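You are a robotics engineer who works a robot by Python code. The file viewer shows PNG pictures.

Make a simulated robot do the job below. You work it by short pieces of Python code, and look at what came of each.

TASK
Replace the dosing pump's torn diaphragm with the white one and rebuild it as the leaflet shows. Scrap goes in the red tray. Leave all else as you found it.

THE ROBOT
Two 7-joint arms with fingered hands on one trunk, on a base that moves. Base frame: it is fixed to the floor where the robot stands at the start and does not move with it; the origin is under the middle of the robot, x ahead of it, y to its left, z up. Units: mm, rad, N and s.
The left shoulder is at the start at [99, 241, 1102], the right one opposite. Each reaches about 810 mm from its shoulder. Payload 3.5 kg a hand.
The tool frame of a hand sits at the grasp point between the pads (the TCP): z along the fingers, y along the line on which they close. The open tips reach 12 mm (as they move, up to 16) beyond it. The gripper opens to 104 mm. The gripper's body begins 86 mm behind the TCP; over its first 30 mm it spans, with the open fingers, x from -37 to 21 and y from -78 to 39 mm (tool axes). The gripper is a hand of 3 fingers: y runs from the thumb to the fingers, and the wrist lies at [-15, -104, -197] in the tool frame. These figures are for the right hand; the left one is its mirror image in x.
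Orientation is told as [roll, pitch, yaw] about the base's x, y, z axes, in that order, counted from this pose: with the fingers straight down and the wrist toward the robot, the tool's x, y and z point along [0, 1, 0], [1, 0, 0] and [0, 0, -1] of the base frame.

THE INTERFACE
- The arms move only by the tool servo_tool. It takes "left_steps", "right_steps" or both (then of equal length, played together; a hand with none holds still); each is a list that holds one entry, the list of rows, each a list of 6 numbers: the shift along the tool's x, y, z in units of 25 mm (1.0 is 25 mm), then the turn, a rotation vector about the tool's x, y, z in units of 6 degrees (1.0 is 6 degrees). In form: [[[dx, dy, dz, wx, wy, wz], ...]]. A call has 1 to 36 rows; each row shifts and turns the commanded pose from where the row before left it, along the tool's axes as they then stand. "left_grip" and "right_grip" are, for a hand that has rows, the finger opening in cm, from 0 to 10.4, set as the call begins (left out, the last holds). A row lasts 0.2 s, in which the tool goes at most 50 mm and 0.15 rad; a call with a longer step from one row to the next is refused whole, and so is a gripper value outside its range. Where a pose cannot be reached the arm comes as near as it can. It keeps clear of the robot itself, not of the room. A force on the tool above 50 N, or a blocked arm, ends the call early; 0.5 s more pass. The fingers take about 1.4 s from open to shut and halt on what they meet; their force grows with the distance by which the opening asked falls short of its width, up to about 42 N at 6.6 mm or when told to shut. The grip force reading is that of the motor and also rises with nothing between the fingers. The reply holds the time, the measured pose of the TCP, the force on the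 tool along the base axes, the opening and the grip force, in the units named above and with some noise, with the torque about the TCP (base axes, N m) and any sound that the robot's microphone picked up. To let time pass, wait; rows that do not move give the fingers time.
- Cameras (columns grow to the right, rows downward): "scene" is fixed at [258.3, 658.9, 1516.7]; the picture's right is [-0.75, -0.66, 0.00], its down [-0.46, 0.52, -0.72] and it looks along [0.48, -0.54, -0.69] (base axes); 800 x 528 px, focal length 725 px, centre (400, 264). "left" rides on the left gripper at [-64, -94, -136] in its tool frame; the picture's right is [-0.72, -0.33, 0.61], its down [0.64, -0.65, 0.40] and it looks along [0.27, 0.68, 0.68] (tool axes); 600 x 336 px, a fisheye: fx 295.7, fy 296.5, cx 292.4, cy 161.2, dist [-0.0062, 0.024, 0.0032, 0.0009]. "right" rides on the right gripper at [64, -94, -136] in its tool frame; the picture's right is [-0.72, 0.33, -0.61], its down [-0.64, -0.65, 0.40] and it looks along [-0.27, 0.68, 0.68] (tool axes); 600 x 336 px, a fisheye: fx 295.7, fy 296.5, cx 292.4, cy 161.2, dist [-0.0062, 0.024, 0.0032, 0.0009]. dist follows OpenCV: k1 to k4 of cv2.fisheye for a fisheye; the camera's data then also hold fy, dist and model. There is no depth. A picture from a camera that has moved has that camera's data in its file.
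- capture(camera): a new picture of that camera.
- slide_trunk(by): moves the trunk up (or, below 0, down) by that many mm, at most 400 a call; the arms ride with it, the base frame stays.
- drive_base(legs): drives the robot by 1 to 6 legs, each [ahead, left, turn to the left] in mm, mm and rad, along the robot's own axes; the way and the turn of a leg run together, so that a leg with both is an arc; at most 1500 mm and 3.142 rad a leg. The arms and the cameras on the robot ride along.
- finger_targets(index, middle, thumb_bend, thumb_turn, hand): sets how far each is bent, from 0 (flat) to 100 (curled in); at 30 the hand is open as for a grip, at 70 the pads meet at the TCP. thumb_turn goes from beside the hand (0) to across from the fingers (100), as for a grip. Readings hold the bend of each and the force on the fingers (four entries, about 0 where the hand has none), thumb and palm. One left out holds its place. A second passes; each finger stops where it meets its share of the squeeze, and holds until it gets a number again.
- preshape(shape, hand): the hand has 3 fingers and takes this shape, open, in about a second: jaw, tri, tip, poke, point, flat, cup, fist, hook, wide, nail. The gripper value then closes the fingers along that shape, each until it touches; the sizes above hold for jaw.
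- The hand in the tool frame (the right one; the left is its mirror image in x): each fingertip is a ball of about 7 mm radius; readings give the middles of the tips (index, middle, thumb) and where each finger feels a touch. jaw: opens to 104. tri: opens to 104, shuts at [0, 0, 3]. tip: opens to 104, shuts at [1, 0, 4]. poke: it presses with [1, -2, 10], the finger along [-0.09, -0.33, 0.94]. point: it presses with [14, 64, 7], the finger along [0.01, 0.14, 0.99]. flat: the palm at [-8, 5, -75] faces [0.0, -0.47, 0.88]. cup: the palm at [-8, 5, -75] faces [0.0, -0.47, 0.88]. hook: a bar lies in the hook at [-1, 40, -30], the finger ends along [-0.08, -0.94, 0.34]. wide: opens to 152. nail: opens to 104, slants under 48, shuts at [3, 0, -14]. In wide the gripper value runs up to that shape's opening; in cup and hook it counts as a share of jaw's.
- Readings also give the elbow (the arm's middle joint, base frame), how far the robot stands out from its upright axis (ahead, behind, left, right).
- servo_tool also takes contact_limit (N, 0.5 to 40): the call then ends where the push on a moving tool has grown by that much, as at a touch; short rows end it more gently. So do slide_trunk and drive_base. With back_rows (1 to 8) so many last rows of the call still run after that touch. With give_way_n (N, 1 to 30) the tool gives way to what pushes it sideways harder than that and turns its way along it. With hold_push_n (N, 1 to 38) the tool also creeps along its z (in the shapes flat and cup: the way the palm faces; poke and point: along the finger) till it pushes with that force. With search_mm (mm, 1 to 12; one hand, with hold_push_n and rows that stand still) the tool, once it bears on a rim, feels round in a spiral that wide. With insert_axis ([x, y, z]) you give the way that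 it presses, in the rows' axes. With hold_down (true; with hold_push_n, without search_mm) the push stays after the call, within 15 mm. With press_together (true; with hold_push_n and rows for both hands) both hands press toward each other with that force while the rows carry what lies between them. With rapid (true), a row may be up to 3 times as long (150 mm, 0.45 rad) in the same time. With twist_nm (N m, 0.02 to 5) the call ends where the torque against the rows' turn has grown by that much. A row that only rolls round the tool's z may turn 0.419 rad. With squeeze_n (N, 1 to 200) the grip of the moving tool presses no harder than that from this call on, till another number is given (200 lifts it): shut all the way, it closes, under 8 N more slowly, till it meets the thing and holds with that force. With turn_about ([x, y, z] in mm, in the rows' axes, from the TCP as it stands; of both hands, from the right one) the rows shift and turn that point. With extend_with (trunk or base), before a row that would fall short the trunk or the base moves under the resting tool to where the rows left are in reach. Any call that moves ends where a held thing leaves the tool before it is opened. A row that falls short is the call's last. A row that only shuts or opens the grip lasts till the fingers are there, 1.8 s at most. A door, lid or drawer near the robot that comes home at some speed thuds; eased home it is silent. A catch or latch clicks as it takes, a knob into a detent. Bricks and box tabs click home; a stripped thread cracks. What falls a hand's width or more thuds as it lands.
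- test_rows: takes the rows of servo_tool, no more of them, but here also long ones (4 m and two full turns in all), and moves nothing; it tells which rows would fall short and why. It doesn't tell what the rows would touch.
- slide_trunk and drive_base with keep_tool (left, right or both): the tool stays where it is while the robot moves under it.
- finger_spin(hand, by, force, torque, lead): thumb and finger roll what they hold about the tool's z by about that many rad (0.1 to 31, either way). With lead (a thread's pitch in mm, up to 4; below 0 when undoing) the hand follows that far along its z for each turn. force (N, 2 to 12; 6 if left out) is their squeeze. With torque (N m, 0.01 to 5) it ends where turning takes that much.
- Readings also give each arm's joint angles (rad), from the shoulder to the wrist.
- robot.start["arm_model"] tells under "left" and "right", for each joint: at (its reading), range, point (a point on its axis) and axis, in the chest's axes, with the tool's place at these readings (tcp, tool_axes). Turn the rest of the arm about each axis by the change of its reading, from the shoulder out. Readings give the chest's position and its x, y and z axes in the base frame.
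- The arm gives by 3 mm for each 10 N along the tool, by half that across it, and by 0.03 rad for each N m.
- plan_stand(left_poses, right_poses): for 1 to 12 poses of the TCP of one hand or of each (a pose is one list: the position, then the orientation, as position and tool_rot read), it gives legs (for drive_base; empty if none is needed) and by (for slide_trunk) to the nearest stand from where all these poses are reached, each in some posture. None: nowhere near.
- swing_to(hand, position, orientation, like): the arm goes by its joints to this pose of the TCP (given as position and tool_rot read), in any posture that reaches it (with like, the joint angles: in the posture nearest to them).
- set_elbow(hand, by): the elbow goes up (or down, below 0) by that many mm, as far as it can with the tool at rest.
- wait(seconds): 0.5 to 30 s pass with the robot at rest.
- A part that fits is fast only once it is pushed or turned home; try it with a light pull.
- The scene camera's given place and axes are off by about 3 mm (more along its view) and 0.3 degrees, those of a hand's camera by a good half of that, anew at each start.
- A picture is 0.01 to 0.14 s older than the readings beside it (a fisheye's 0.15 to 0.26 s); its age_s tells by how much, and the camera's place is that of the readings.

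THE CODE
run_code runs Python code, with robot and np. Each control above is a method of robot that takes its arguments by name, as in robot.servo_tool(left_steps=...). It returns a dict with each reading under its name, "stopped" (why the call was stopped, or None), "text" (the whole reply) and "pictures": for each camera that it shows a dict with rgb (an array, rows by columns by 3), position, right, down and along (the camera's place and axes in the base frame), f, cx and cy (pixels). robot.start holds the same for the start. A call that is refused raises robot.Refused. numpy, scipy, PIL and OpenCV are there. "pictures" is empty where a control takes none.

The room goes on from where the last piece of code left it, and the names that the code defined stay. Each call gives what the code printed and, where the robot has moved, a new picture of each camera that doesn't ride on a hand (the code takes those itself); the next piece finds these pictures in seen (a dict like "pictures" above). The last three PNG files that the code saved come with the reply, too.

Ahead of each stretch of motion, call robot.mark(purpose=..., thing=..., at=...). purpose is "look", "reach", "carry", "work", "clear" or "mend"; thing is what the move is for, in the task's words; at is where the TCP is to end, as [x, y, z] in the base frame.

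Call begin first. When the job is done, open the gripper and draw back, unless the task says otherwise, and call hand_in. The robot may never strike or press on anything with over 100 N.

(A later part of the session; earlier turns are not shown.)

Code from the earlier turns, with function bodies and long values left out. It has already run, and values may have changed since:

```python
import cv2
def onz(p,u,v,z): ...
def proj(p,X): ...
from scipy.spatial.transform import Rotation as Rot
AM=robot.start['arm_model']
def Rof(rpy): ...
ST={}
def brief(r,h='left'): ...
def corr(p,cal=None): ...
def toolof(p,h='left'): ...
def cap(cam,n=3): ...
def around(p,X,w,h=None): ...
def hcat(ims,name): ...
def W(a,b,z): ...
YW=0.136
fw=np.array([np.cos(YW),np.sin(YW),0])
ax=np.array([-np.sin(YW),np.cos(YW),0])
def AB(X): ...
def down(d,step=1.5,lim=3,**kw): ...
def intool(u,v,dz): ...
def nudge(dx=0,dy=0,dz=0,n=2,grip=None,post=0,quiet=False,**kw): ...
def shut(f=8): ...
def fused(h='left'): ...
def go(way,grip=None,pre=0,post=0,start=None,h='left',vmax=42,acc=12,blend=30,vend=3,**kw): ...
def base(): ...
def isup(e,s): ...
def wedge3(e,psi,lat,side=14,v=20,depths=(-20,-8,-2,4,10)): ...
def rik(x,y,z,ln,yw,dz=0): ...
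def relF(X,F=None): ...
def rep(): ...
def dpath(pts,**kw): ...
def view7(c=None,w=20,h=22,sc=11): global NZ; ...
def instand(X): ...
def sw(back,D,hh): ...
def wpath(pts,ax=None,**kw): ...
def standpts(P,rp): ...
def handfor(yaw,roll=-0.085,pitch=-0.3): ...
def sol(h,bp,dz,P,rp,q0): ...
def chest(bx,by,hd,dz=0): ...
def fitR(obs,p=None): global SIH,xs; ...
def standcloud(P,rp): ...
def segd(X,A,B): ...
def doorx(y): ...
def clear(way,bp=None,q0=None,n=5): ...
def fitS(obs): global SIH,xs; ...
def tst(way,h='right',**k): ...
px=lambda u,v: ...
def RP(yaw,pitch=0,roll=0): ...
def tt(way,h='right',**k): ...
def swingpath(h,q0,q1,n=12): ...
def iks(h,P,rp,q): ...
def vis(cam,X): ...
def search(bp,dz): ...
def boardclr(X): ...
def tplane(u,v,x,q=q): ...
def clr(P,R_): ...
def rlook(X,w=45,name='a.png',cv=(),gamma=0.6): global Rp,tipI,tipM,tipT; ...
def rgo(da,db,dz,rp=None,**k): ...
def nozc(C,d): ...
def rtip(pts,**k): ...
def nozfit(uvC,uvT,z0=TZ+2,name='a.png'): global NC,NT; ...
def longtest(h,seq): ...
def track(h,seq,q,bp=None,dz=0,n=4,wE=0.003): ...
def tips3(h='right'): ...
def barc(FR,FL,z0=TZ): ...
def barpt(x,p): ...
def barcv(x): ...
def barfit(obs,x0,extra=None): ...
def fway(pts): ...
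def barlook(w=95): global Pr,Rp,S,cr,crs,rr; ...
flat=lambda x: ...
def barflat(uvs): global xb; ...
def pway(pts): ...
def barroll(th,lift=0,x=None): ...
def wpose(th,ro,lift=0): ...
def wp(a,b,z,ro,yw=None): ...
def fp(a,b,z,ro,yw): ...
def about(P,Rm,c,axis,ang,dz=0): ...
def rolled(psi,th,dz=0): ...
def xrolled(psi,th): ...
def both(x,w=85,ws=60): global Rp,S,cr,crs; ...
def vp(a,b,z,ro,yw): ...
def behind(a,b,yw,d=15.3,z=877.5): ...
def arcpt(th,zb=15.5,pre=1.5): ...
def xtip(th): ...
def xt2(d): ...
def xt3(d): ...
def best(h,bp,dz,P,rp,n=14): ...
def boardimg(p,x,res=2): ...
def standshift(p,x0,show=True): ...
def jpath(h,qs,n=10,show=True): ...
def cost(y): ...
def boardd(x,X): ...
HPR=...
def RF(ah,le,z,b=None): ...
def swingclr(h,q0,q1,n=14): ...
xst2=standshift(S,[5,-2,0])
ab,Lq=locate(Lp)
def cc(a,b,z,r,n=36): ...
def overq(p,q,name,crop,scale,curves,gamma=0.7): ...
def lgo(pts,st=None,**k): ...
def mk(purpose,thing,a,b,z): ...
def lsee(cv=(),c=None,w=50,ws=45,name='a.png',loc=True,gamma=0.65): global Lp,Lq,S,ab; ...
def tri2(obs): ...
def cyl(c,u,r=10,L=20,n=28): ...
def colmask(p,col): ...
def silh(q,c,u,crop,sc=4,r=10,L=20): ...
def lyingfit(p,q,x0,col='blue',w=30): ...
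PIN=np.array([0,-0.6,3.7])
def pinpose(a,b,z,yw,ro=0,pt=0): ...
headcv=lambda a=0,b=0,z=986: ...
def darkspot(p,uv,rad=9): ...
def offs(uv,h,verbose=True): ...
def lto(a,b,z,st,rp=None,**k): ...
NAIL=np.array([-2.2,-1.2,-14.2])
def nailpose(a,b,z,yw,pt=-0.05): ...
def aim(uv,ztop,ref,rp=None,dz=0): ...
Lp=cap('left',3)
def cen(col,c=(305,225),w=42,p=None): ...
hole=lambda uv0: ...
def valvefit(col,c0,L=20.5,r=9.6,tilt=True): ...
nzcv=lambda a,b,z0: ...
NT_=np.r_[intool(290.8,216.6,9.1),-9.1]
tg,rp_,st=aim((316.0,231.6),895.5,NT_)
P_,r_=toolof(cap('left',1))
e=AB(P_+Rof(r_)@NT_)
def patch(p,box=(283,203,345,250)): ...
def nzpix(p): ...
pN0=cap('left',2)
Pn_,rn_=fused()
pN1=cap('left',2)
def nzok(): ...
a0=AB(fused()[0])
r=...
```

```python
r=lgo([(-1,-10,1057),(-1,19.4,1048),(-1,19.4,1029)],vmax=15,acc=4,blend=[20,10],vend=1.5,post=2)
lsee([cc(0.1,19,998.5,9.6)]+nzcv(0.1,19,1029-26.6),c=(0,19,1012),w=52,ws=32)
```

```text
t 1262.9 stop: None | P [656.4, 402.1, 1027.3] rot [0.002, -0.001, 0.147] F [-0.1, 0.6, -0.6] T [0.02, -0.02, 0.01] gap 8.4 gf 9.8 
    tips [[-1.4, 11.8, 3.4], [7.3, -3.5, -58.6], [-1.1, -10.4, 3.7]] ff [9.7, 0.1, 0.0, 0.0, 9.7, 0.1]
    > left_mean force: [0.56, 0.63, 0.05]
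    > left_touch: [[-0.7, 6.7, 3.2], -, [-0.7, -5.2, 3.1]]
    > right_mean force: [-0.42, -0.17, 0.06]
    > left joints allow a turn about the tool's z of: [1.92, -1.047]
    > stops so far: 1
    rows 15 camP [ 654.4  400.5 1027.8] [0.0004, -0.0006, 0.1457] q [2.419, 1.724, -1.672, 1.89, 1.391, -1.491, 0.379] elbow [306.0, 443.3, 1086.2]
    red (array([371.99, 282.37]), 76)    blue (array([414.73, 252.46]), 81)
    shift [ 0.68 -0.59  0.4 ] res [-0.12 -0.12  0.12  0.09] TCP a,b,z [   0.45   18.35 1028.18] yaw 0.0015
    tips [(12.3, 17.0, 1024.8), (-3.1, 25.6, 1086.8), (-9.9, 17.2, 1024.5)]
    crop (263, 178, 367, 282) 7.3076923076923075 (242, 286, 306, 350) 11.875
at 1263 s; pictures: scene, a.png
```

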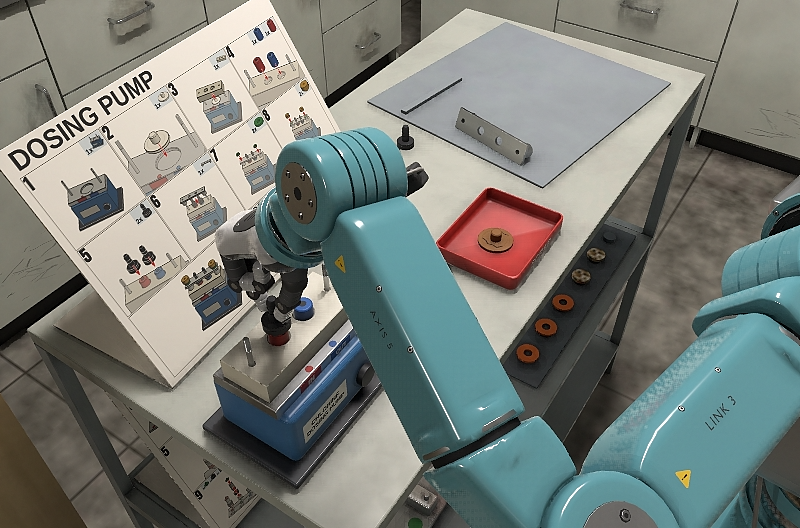

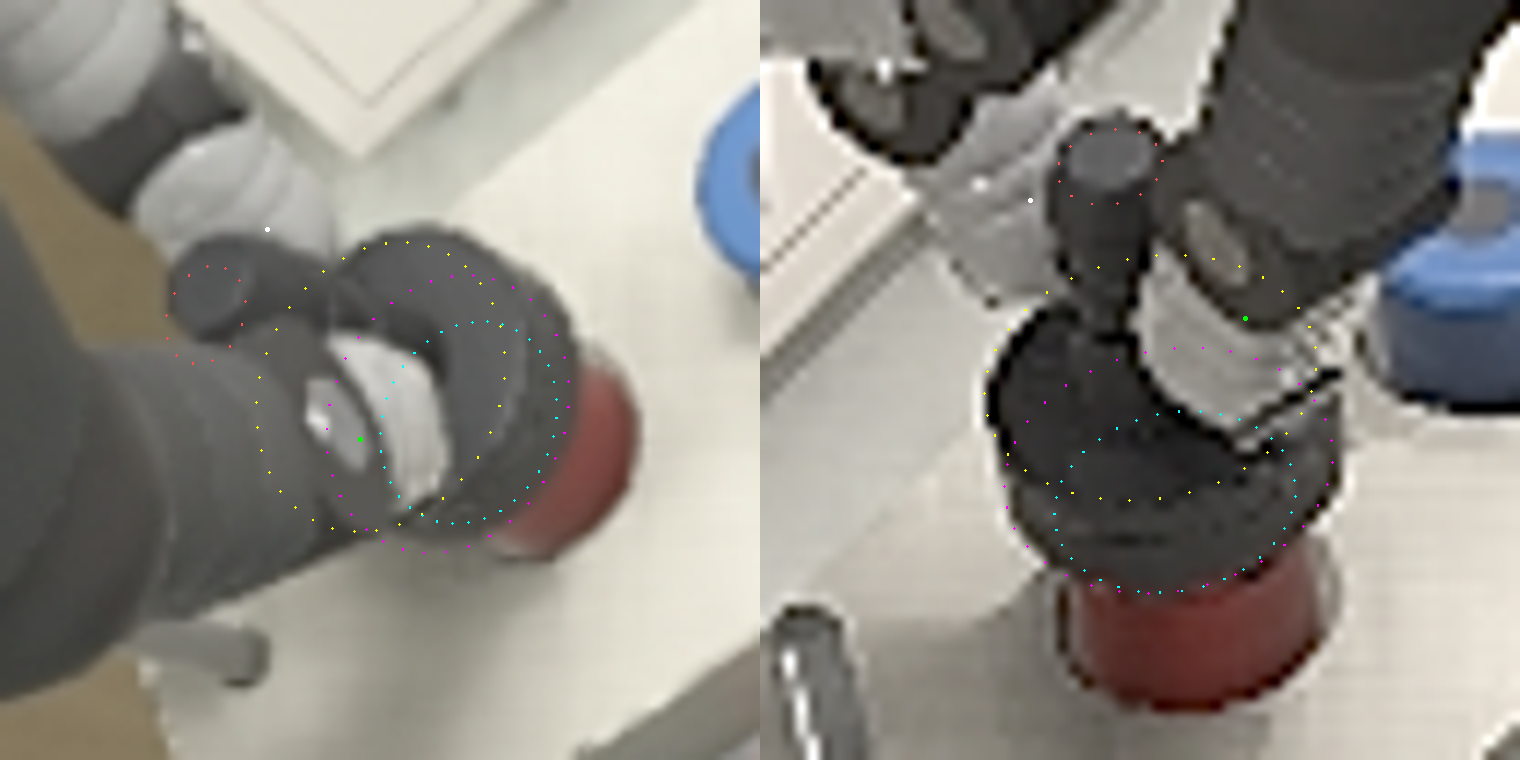

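```python
Pn_,rn_=fused();capw_=Pn_+Rof(rn_)@[0,1,24];rp2=RP(rn_[2],rn_[1]-0.025,0)
tg=capw_-0.7*fw+1.0*ax+[0,0,-2]-Rof(rp2)@[0,1,24]
r=go([(tg,rp2)],start=(Pn_,rn_),vmax=6,acc=4,vend=2)
r=down(9,step=1.0,lim=1.7)
r=nudge(n=1,post=1)
lsee(nzcv(0.1,19,992.6),c=(0,19,1005),w=52,ws=32)
```

```text
t 1263.9 stop: None | P [652.5, 401.6, 1027.2] rot [-0.001, -0.02, 0.146] F [-0.9, 0.0, -0.2] T [-0.01, -0.01, 0.0] gap 8.4 gf 10.4 
    tips [[-1.4, 11.8, 3.4], [7.3, -3.5, -58.6], [-1.1, -10.4, 3.7]] ff [9.7, 0.1, 0.0, 0.1, 9.8, 0.1]
    > left_touch: [[-1.0, 6.8, 3.3], -, [-1.6, -5.4, 3.4]]
    > left joints allow a turn about the tool's z of: [1.92, -1.047]
    > stops so far: 1
    rows 3 camP [ 651.4  401.7 1026.1] [-0.0025, -0.0202, 0.1461] q [2.417, 1.745, -1.669, 1.909, 1.386, -1.475, 0.377] elbow [303.8, 442.1, 1082.4]
t 1265.9 stop: None | P [653.6, 403.3, 1019.7] rot [-0.001, -0.022, 0.146] F [-0.6, 0.3, 1.6] T [0.0, -0.02, -0.04] gap 8.5 gf 10.1 
    tips [[-1.4, 11.8, 3.4], [7.3, -3.5, -58.6], [-1.1, -10.4, 3.7]] ff [10.1, 0.0, 0.0, 0.0, 10.1, 0.0]
    > left_touch: [[-1.0, 7.7, 2.8], -, [-1.4, -5.0, 3.6]]
    > left joints allow a turn about the tool's z of: [1.92, -1.222]
    > stops so far: 1
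    camP [ 651.   401.  1018.8] [-0.0043, -0.0209, 0.1465]
t 1266.4 stop: None | P [653.6, 403.3, 1019.6] rot [-0.001, -0.022, 0.146] F [0.4, -0.5, 1.1] T [0.02, 0.01, -0.02] gap 8.5 gf 9.9 
    tips [[-1.4, 11.8, 3.4], [7.3, -3.5, -58.6], [-1.1, -10.4, 3.7]] ff [10.1, 0.1, 0.0, 0.1, 10.1, 0.0]
    > left_mean force: [0.17, -0.09, 1.31]
    > left_touch: [[-1.9, 6.8, 3.0], -, [-0.6, -5.0, 3.4]]
    > right_mean force: [-0.02, -0.03, -0.11]
    > left joints allow a turn about the tool's z of: [1.92, -1.222]
    > stops so far: 1
    red (array([367.07, 279.37]), 84)    blue (array([411.6 , 248.08]), 90)
    shift [1.49 0.1  0.14] res [-0.08 -0.18  0.07  0.15] TCP a,b,z [  -1.84   19.8  1018.94] yaw 0.0022
    tips [(10.0, 18.4, 1015.8), (-6.6, 27.3, 1077.4), (-12.2, 18.7, 1015.0)]
    crop (261, 174, 365, 278) 7.3076923076923075 (243, 291, 307, 355) 11.875
at 1266 s; pictures: scene, a.png
```

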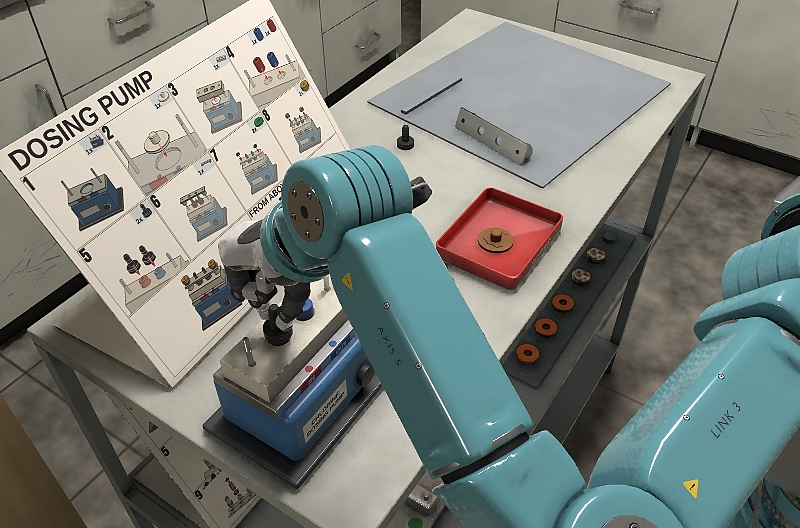

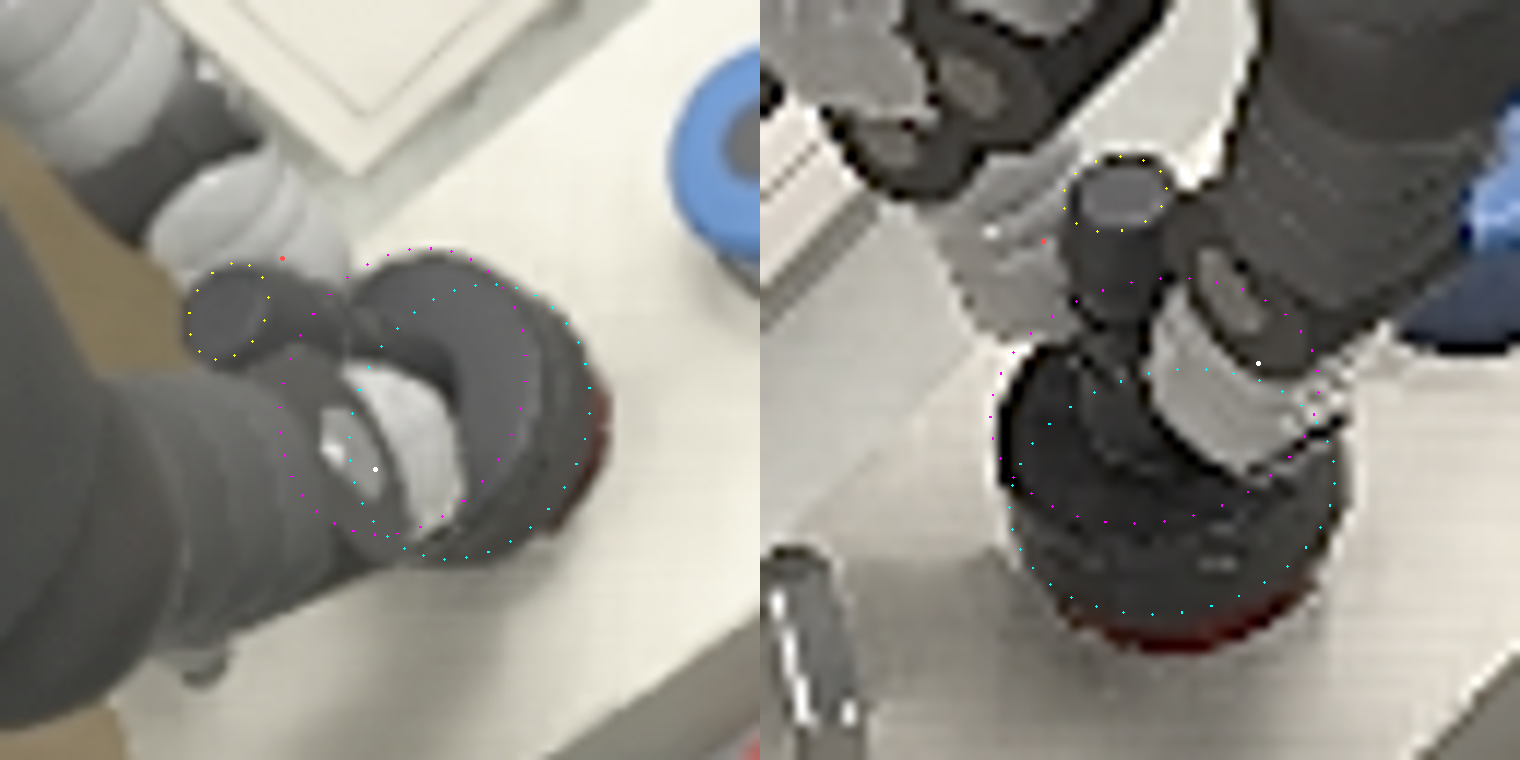

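```python
import inspect
lsee(nzcv(0.1,19,992.6),c=(0,10,1005),w=70,ws=40)
print(ST['left_finger_force'],ST['left_finger_gap'],ST['left_fingertips'])
```

```text
red (array([367.08, 279.37]), 84)    blue (array([411.6 , 248.09]), 90)
    shift [1.49 0.1  0.16] res [-0.08 -0.18  0.07  0.14] TCP a,b,z [  -1.84   19.8  1018.95] yaw 0.0022
    tips [(10.0, 18.4, 1015.8), (-6.6, 27.3, 1077.4), (-12.2, 18.7, 1015.0)]
    crop (254, 148, 394, 288) 5.428571428571429 (241, 277, 321, 357) 9.5
9.9 8.5 [[-1.4, 11.8, 3.4], [7.3, -3.5, -58.6], [-1.1, -10.4, 3.7]]
at 1266 s; pictures: a.png
```

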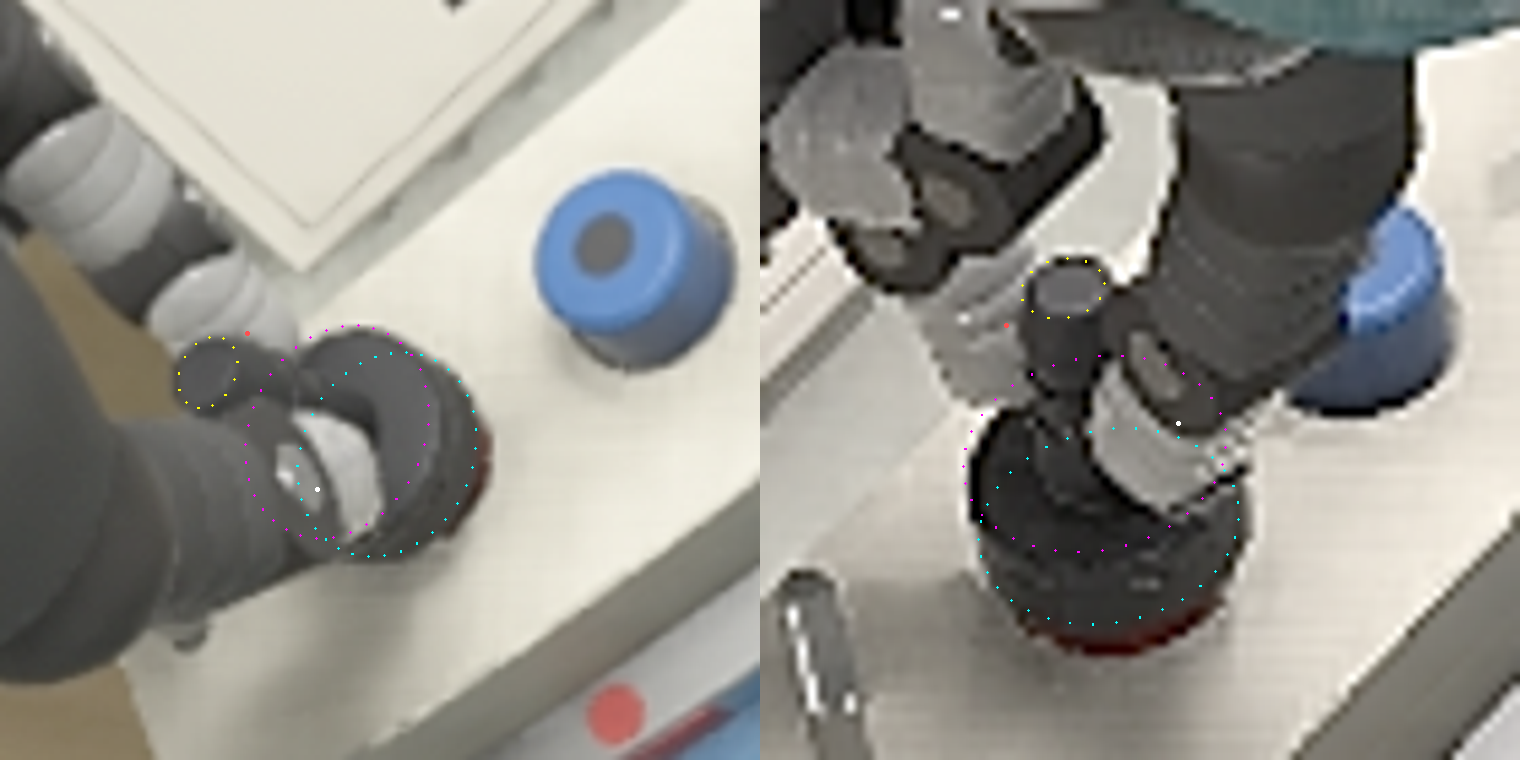

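```python
mk('clear','nozzle',-1.8,19.8,1019)
brief(robot.servo_tool(left_steps=[[[0]*6]*4],left_grip=2.8))
lsee(nzcv(0.1,19,992.6),c=(0,10,1005),w=70,ws=40)
```

```text
t 1268.4 stop: None | P [653.8, 402.8, 1017.6] rot [-0.001, -0.02, 0.146] F [-0.8, -0.8, -0.1] T [-0.01, -0.03, -0.03] gap 28.2 gf 0.0 
    tips [[0.3, 20.2, 3.6], [8.9, -4.6, -47.9], [-0.4, -22.5, 2.9]] ff [0.1, 0.1, 0.1, 0.0, 0.0, 0.1]
    > left_mean force: [0.04, -0.04, 0.49]
    > right_mean force: [0.01, -0.01, 0.07]
    > left joints allow a turn about the tool's z of: [1.92, -1.222]
    > stops so far: 1
    red (array([366.82, 279.26]), 84)    blue (array([411.49, 248.01]), 89)
    shift [1.5  0.06 0.19] res [-0.05 -0.13  0.04  0.09] TCP a,b,z [  -1.78   19.84 1018.44] yaw 0.0022
    tips [(18.5, 20.2, 1015.2), (-7.4, 28.9, 1066.2), (-24.2, 19.4, 1015.1)]
    crop (254, 147, 394, 287) 5.428571428571429 (241, 277, 321, 357) 9.5
at 1268 s; pictures: scene, a.png
```

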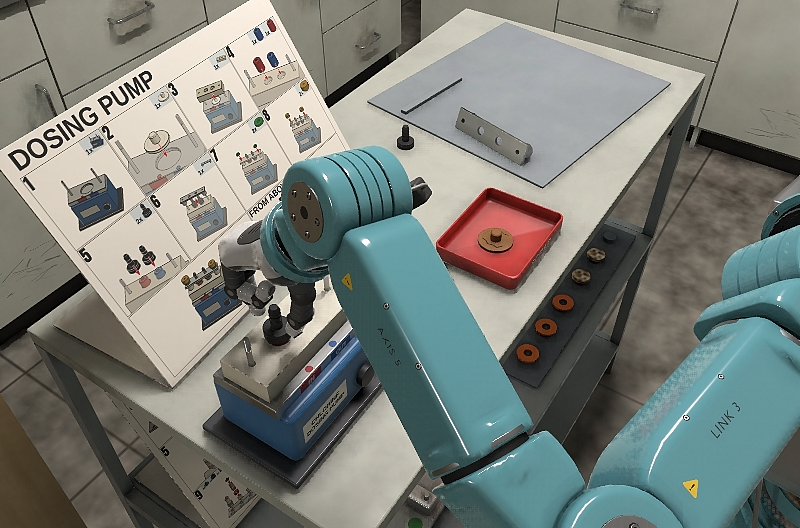

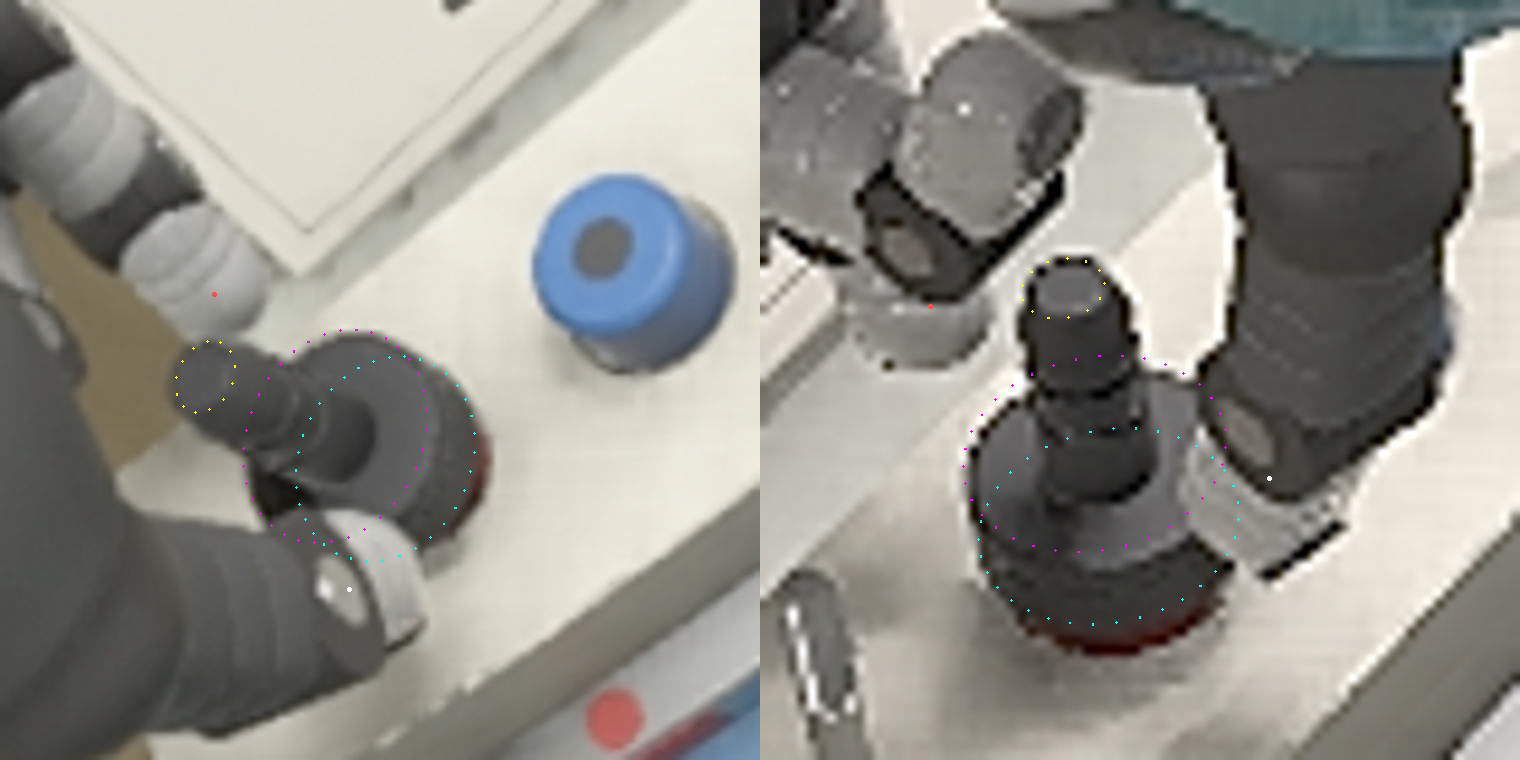

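```python
print(NT_,PIN,NAIL)
S=cap('scene',4)
Sq_=corr(S)
hcat([overq(S,Sq_,None,around(S,W(174,-470.5,875),30),760/60,nzcv(174,-470.5,860.5),0.7)],'a.png')
```

```text
[-0.4  1.  -9.1] [ 0.  -0.6  3.7] [ -2.2  -1.2 -14.2]
at 1268 s; pictures: a.png
```

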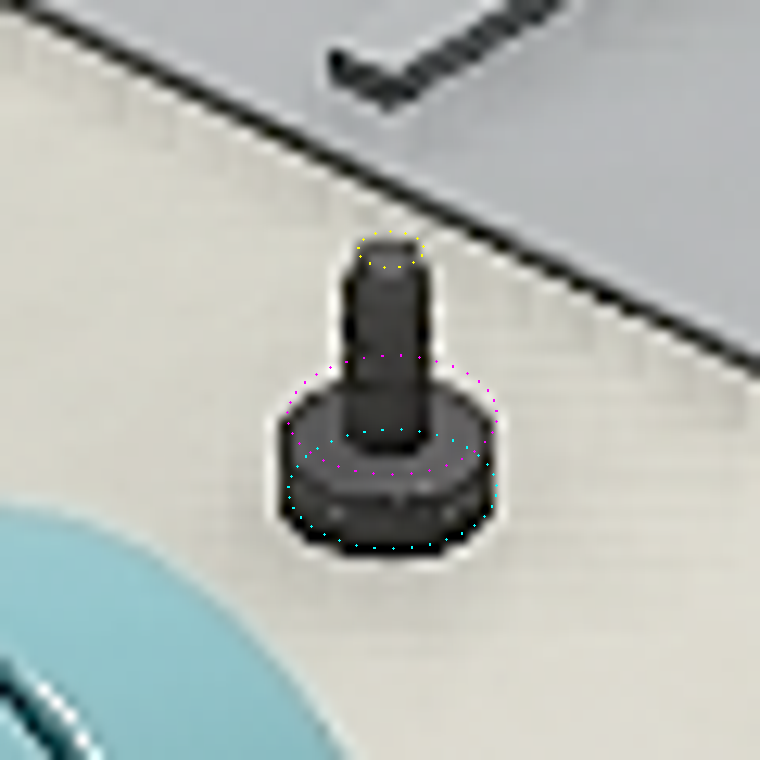

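```python
print(HPR.shape)
def hclr(h,seq,n=8):
    H_=HPR*([1,1,1,1] if h=='right' else [-1,1,1,1]);out=[]
    for (P1,r1),(P2,r2) in zip(seq[:-1],seq[1:]):
        m=1e9
        for s in np.linspace(0,1,n):
            R=Rof(r1)@Rot.from_rotvec(Rot.from_matrix(Rof(r1).T@Rof(r2)).as_rotvec()*s).as_matrix();X=P1+(P2-P1)*s+H_[:,:3]@R.T
            m=min(m,(boardd(xst2,X)-H_[:,3]).min())
        out.append(round(m))
    return out
seq=[(W(-1.8,19.8,1018.4),RP(YW,-0.02)),(W(-1.8,19.8,1056),RP(YW,-0.02)),(W(5,-130,1056),RP(YW)),(W(50,-340,1000),RP(YW-0.1)),(W(165,-468,945),RP(YW-0.2)),pinpose(174,-470.5,910,-0.2),pinpose(174,-470.5,883,-0.2)]
print(hclr('left',seq))
track('left',seq,ST['left_joint angles'])
```

```text
(10, 4)
[152, 170, 117, 73, 105, 103]
(-1.8, 19.8, 1018.4) err 0.0 [ 1.71  1.77 -1.12  1.92  1.46 -1.3   0.41] margin 0.59 elbow (-359.8, 115.3, 1115.9)
(-1.8, 19.8, 1056.0) err 0.0 [ 1.11  1.85 -0.54  1.86  1.6  -1.25  0.39] margin 0.6 elbow (-364.9, 109.8, 1162.8)
(5.0, -130.0, 1056.0) err 0.0 [ 0.15  1.92  0.41  2.08  1.54 -1.25  0.92] margin 0.43 elbow (-298.3, 77.9, 1213.4)
(50.0, -340.0, 1000.0) err 0.0 [-0.73  2.41  1.11  1.91  1.35 -1.21  1.35] margin 0.15 elbow (-156.3, -56.8, 1229.8)
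(165.0, -468.0, 945.0) err 61.6 [-1.15  2.57  1.36  1.52  1.12 -0.94  1.17] margin 0.0 elbow (-108.4, -110.7, 1146.8)
(174.6, -470.6, 913.7) err 69.7 [-1.15  2.57  1.27  1.51  1.09 -0.84  1.22] margin 0.0 elbow (-108.2, -110.2, 1144.2)
(174.6, -470.6, 886.7) err 73.9 [-1.15  2.57  1.2   1.52  1.06 -0.78  1.28] margin 0.0 elbow (-108.0, -109.6, 1142.2)
at 1268 s; pictures: none, as the robot has not moved
```

```python
print(np.array(AM['left']['range']), ST['left_joint angles'], AB(ST['left_elbow']))
longtest('left',seq[1:])
for yw in (-0.2,0,-0.5):
    for q,m,E in best('left',base(),0,*pinpose(174,-470.5,883,yw)): print(yw,q.round(2),round(m,2),AB(E))
```

```text
[[-1.15  2.97]
 [-0.4   2.57]
 [-2.57  2.57]
 [ 0.03  2.51]
 [-2.86  2.86]
 [-2.01  2.01]
 [-3.    3.  ]] [2.403, 1.759, -1.679, 1.92, 1.379, -1.45, 0.379] (-344.5, 113.1, 1080.5)
10 every row is in reach
-0.2 [ 1.68  0.23 -1.41  1.01  0.92 -1.19  0.88] 0.63 (-98.5, -216.0, 1072.5)
-0.2 [ 1.85  0.23 -1.75  1.01 -1.96  1.04 -2.16] 0.63 (-97.4, -216.6, 1111.4)
0 [ 1.72  0.17 -1.48  0.96  0.9  -1.27  1.1 ] 0.57 (-100.2, -233.4, 1080.6)
0 [ 1.85  0.17 -1.77  0.96 -2.01  1.15 -1.96] 0.57 (-100.0, -235.2, 1112.8)
-0.5 [ 1.64  0.27 -1.31  0.99  1.04 -1.09  0.49] 0.68 (-98.4, -201.7, 1063.1)
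-0.5 [ 1.84  0.28 -1.73  1.   -1.79  0.9  -2.57] 0.43 (-96.1, -200.0, 1108.6)
-0.5 [ 1.32 -0.4   0.39  0.99  2.77  1.37  2.82] 0.0 (-169.1, -351.7, 994.4)
at 1268 s; pictures: scene
```

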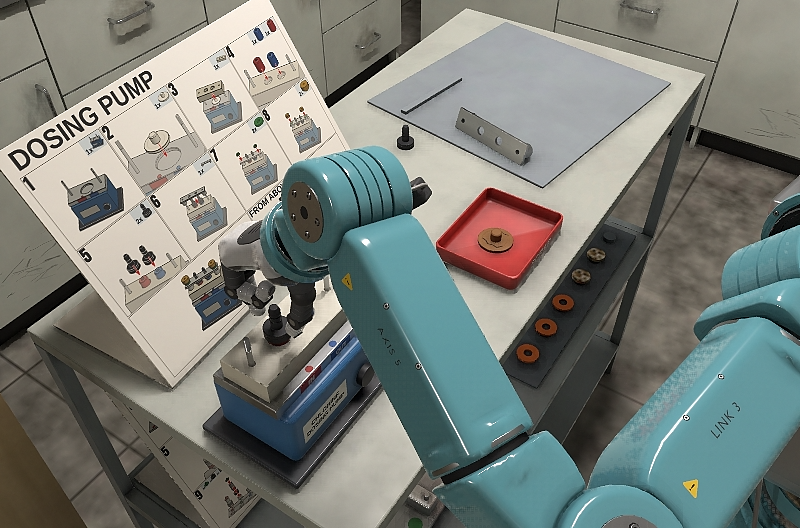

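```python
way=[(W(-1.8,19.8,1058),RP(YW,-0.02)),(W(5,-130,1058),RP(YW)),(W(55,-350,1005),RP(YW)),(W(165,-468,950),RP(YW)),pinpose(174,-470.5,910,0)]
print(hclr('left',[seq[0]]+way))
mk('clear','nozzle',-1.8,19.8,1046)
r=lto(-1.8,19.8,1046,(-1.8,19.8,1018.4),vmax=12,acc=5,vend=8)
assert r['stopped'] is None
mk('reach','second nozzle',174.6,-470.5,913.7)
r=go([(W(-1.0,10,1060),RP(YW,-0.02))]+way[1:],vmax=40,acc=10,post=2)
lsee(nzcv(174,-470.5,860.5),c=(174,-470.5,885),w=60,ws=30,loc=False)
```

```text
[152, 171, 116, 73, 99]
t 1269.4 stop: None | P [652.5, 404.4, 1047.4] rot [-0.003, -0.022, 0.146] F [-0.4, -0.1, 0.7] T [0.04, -0.02, 0.01] gap 28.2 gf 0.0 
    tips [[0.3, 20.2, 3.6], [8.9, -4.6, -47.9], [-0.4, -22.5, 2.9]] ff [0.0, 0.0, 0.0, 0.0, 0.0, 0.0]
    > left joints allow a turn about the tool's z of: [1.745, -1.047]
    > stops so far: 1
    rows 3 camP [ 652.7  402.7 1045.2] [-0.0037, -0.0194, 0.146] q [2.419, 1.712, -1.618, 1.874, 1.405, -1.522, 0.367] elbow [310.0, 441.8, 1088.1]
t 1273.9 stop: None | P [898.2, -59.9, 913.0] rot [0.001, -0.005, 0.142] F [-0.5, -0.7, -0.6] T [-0.01, 0.0, 0.01] gap 28.2 gf 0.2 
    tips [[0.3, 20.2, 3.6], [8.9, -4.6, -47.9], [-0.4, -22.5, 2.9]] ff [0.1, 0.0, 0.0, 0.0, 0.0, 0.0]
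    > left_mean force: [0.32, 0.0, -0.25]
    > right_mean force: [-0.25, -0.16, -0.36]
    > left joints allow a turn about the tool's z of: [1.222, -0.524]
    > stops so far: 1
    rows 20 camP [896.2 -60.6 912.1] [0.0008, -0.0042, 0.1401] q [1.916, 0.182, -1.773, 0.99, 1.173, -1.183, 1.171] elbow [595.1, 138.0, 1130.6]
cam TCP [ 172.9 -472.1  912.1] fused (173.6, -472.6, 912.3)
    tips [(193.1, -471.9, 908.6), (168.1, -463.2, 960.0), (150.4, -472.4, 909.1)]
    crop (262, 173, 382, 293) 6.333333333333333 (375, 100, 435, 160) 12.666666666666666
at 1274 s; pictures: scene, a.png
```

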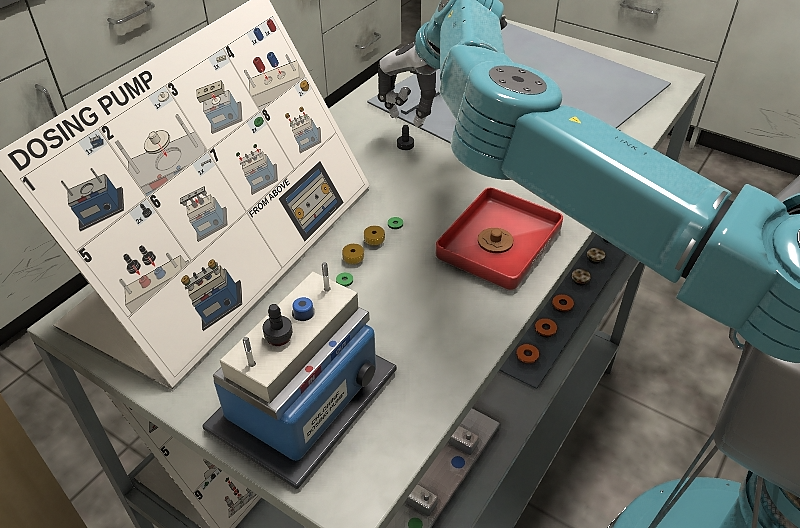

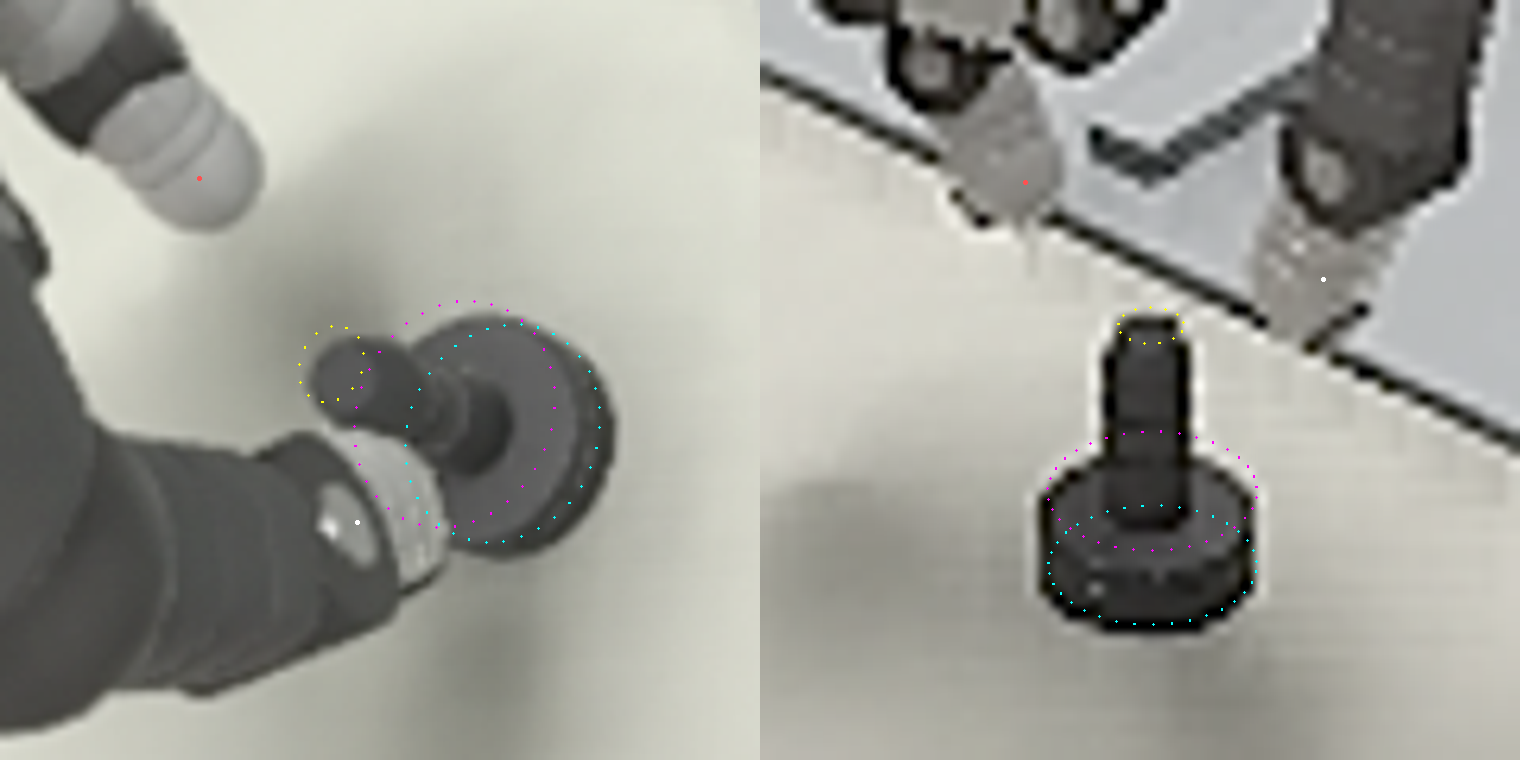

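```python
uv=proj(Lq,W(174,-470.5,895.5))[0]+np.array([14,17])/6.333
tg,rp,st=aim(uv,895.5,NT_,rp=RP(YW,-0.005))
r=go([(tg+[0,0,12],rp),(tg,rp)],start=st,vmax=9,acc=4,vend=2,post=2,blend=6)
lsee(nzcv(*AB(onz(Lq,uv[0],uv[1],895.5))[:2],860.5),c=(174,-470.5,885),w=50,ws=25,loc=False)
print('ref pixel',proj(corr(Lp),toolof(Lp)[0]+Rof(toolof(Lp)[1])@NT_))
```

```text
part (171.4, -471.1, 895.5) move [ -2.5   1.4 -25.7]
t 1275.4 stop: None | P [895.2, -57.4, 886.4] rot [0.001, -0.005, 0.142] F [-0.6, 0.5, -0.2] T [-0.02, 0.02, 0.0] gap 28.2 gf 0.0 
    tips [[0.3, 20.2, 3.6], [8.9, -4.6, -47.9], [-0.4, -22.5, 2.9]] ff [0.1, 0.0, 0.0, 0.0, 0.0, 0.1]
    > left_mean force: [0.08, -0.07, -0.33]
    > right_mean force: [0.06, -0.42, -0.14]
    > left joints allow a turn about the tool's z of: [1.222, -0.524]
    > stops so far: 1
    rows 5 camP [894.4 -60.1 886.2] [0.0008, -0.005, 0.1419] q [1.874, 0.187, -1.812, 1.004, 1.148, -1.138, 1.216] elbow [592.4, 139.0, 1118.1]
cam TCP [ 171.2 -471.4  886.2] fused (171.4, -470.8, 886.1)
    tips [(191.4, -471.1, 882.7), (166.4, -462.5, 934.1), (148.7, -471.7, 883.2)]
    crop (249, 171, 349, 271) 7.6 (380, 105, 430, 155) 15.2
ref pixel [[291.26 217.67]]
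at 1275 s; pictures: scene, a.png
```

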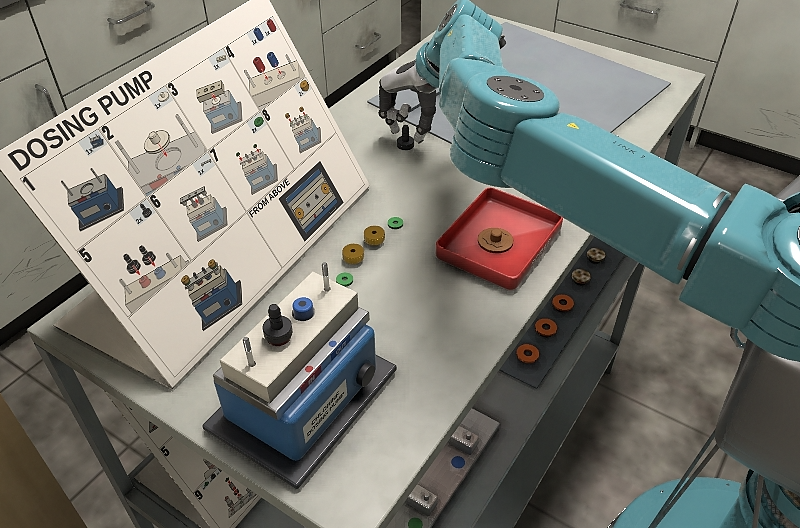

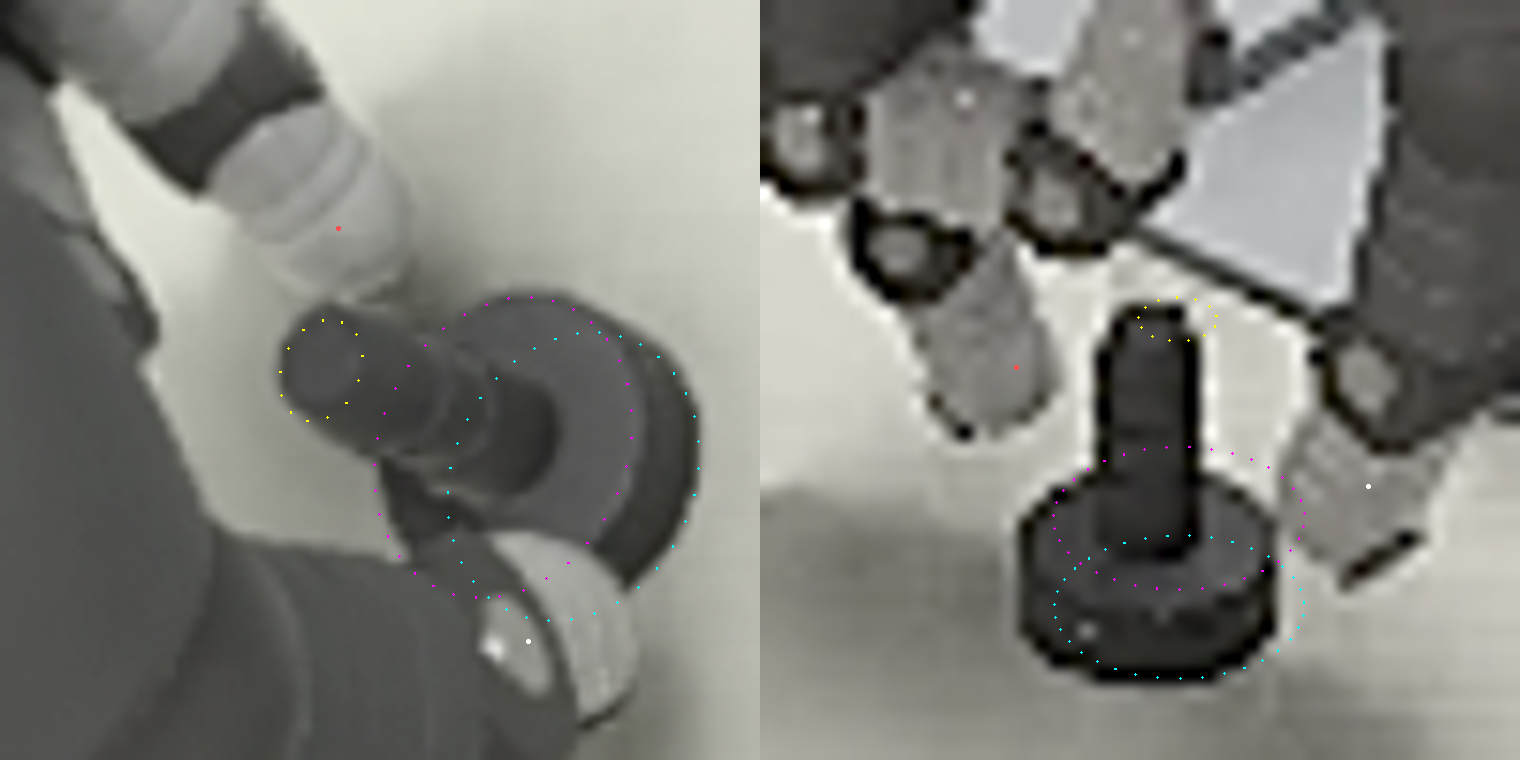

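```python
r=shut(10)
nzok()
lsee(c=(174,-470.5,885),w=50,ws=25,loc=False)
```

```text
t 1276.8 stop: None | P [895.2, -57.6, 886.7] rot [0.001, -0.005, 0.142] F [-1.1, -0.1, -0.7] T [0.01, -0.02, 0.0] gap 8.9 gf 10.5 
    tips [[-0.5, 11.3, 4.1], [8.4, -3.2, -48.9], [0.3, -10.4, 3.0]] ff [7.9, 0.0, 0.0, 0.0, 7.9, 0.1]
    > left_mean force: [0.12, -0.17, 0.1]
    > left_touch: [[0.2, 5.9, 4.3], -, [0.1, -5.8, 2.8]]
    > right_mean force: [0.14, 0.06, 0.06]
    > left joints allow a turn about the tool's z of: [1.222, -0.524]
    > stops so far: 1
   gf 10.5 outline [341.1 210.1]
cam TCP [ 171.3 -471.6  886.6] fused (171.5, -471.0, 886.4)
    tips [(182.6, -472.1, 882.6), (167.9, -463.2, 935.5), (160.9, -471.3, 883.5)]
    crop (249, 171, 349, 271) 7.6 (380, 105, 430, 155) 15.2
at 1277 s; pictures: scene, a.png
```

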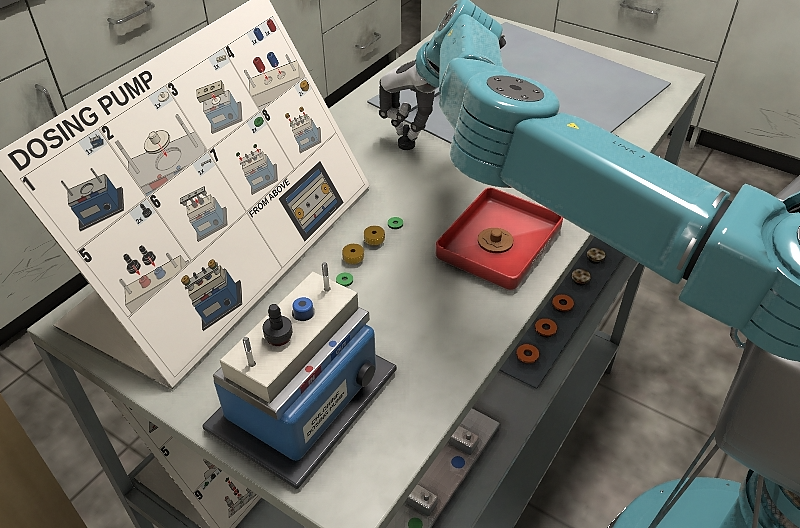

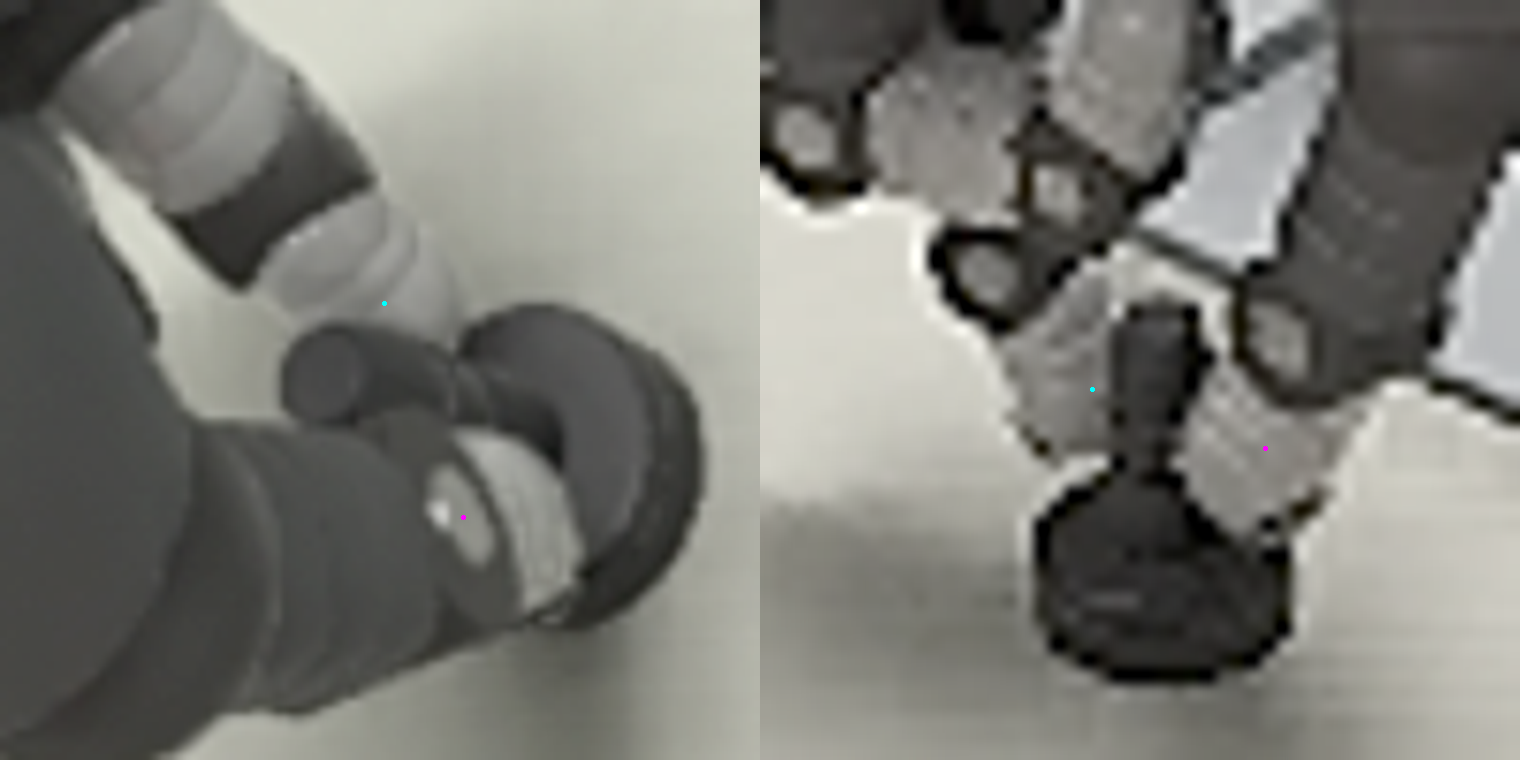

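```python
mk('carry','second nozzle',-1.5,-18.2,1029)
way=[(W(171,-471,906),RP(YW,-0.005)),(W(70,-420,918),RP(YW,-0.01)),(W(35,-330,922),RP(YW,-0.02)),(W(25,-215,935),RP(YW,-0.02))]
print(hclr('left',way))
r=lto(171.5,-471,897,(171.5,-471,886.4),vmax=6,acc=3,vend=3)
assert r['stopped'] is None and nzok()
r=go(way,vmax=15,acc=4,post=1)
nzok()
lsee(w=50,ws=25,loc=False)
```

```text
[79, 78, 92]
t 1277.9 stop: None | P [895.1, -57.1, 898.2] rot [0.001, -0.005, 0.142] F [0.2, -0.2, 0.7] T [0.01, 0.0, 0.0] gap 9.0 gf 10.1 
    tips [[-0.5, 11.3, 4.1], [9.3, -2.7, -57.3], [-0.7, -11.1, 1.9]] ff [9.0, 0.0, 0.1, 0.0, 9.0, 0.0]
    > left_touch: [[-0.6, 5.9, 4.2], -, [-0.9, -4.9, 3.2]]
    > left joints allow a turn about the tool's z of: [1.222, -0.524]
    > stops so far: 1
    rows 3 camP [895.2 -58.2 897.6] [0.0001, -0.0052, 0.1426] q [1.892, 0.192, -1.799, 1.012, 1.155, -1.155, 1.206] elbow [596.4, 137.5, 1124.6]
   gf 10.1 outline [341.4 210.1]
t 1283.4 stop: None | P [713.2, 172.2, 935.1] rot [0.005, -0.018, 0.148] F [0.3, 0.4, 0.4] T [0.01, -0.03, -0.01] gap 8.9 gf 10.6 
    tips [[-0.5, 11.3, 4.1], [8.6, -2.0, -59.0], [0.4, -11.3, 1.9]] ff [8.9, 0.0, 0.0, 0.0, 8.8, 0.1]
    > left_touch: [[0.2, 5.8, 3.7], -, [0.7, -4.3, 3.0]]
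    > left joints allow a turn about the tool's z of: [3.84, -2.269]
    > stops so far: 1
    rows 26 camP [712.  172.1 935.6] [0.0033, -0.018, 0.1476] q [2.15, 1.213, -1.874, 2.199, 1.049, -1.319, 1.311] elbow [443.4, 399.5, 1138.6]
   gf 10.6 outline [341. 209.]
cam TCP [  24.1 -215.3  935.6] fused (24.3, -216.0, 935.1)
    tips [(35.5, -215.7, 931.7), (21.0, -206.9, 994.6), (12.8, -214.9, 933.5)]
    crop (250, 173, 350, 273) 7.6 (368, 206, 418, 256) 15.2
at 1283 s; pictures: scene, a.png
```

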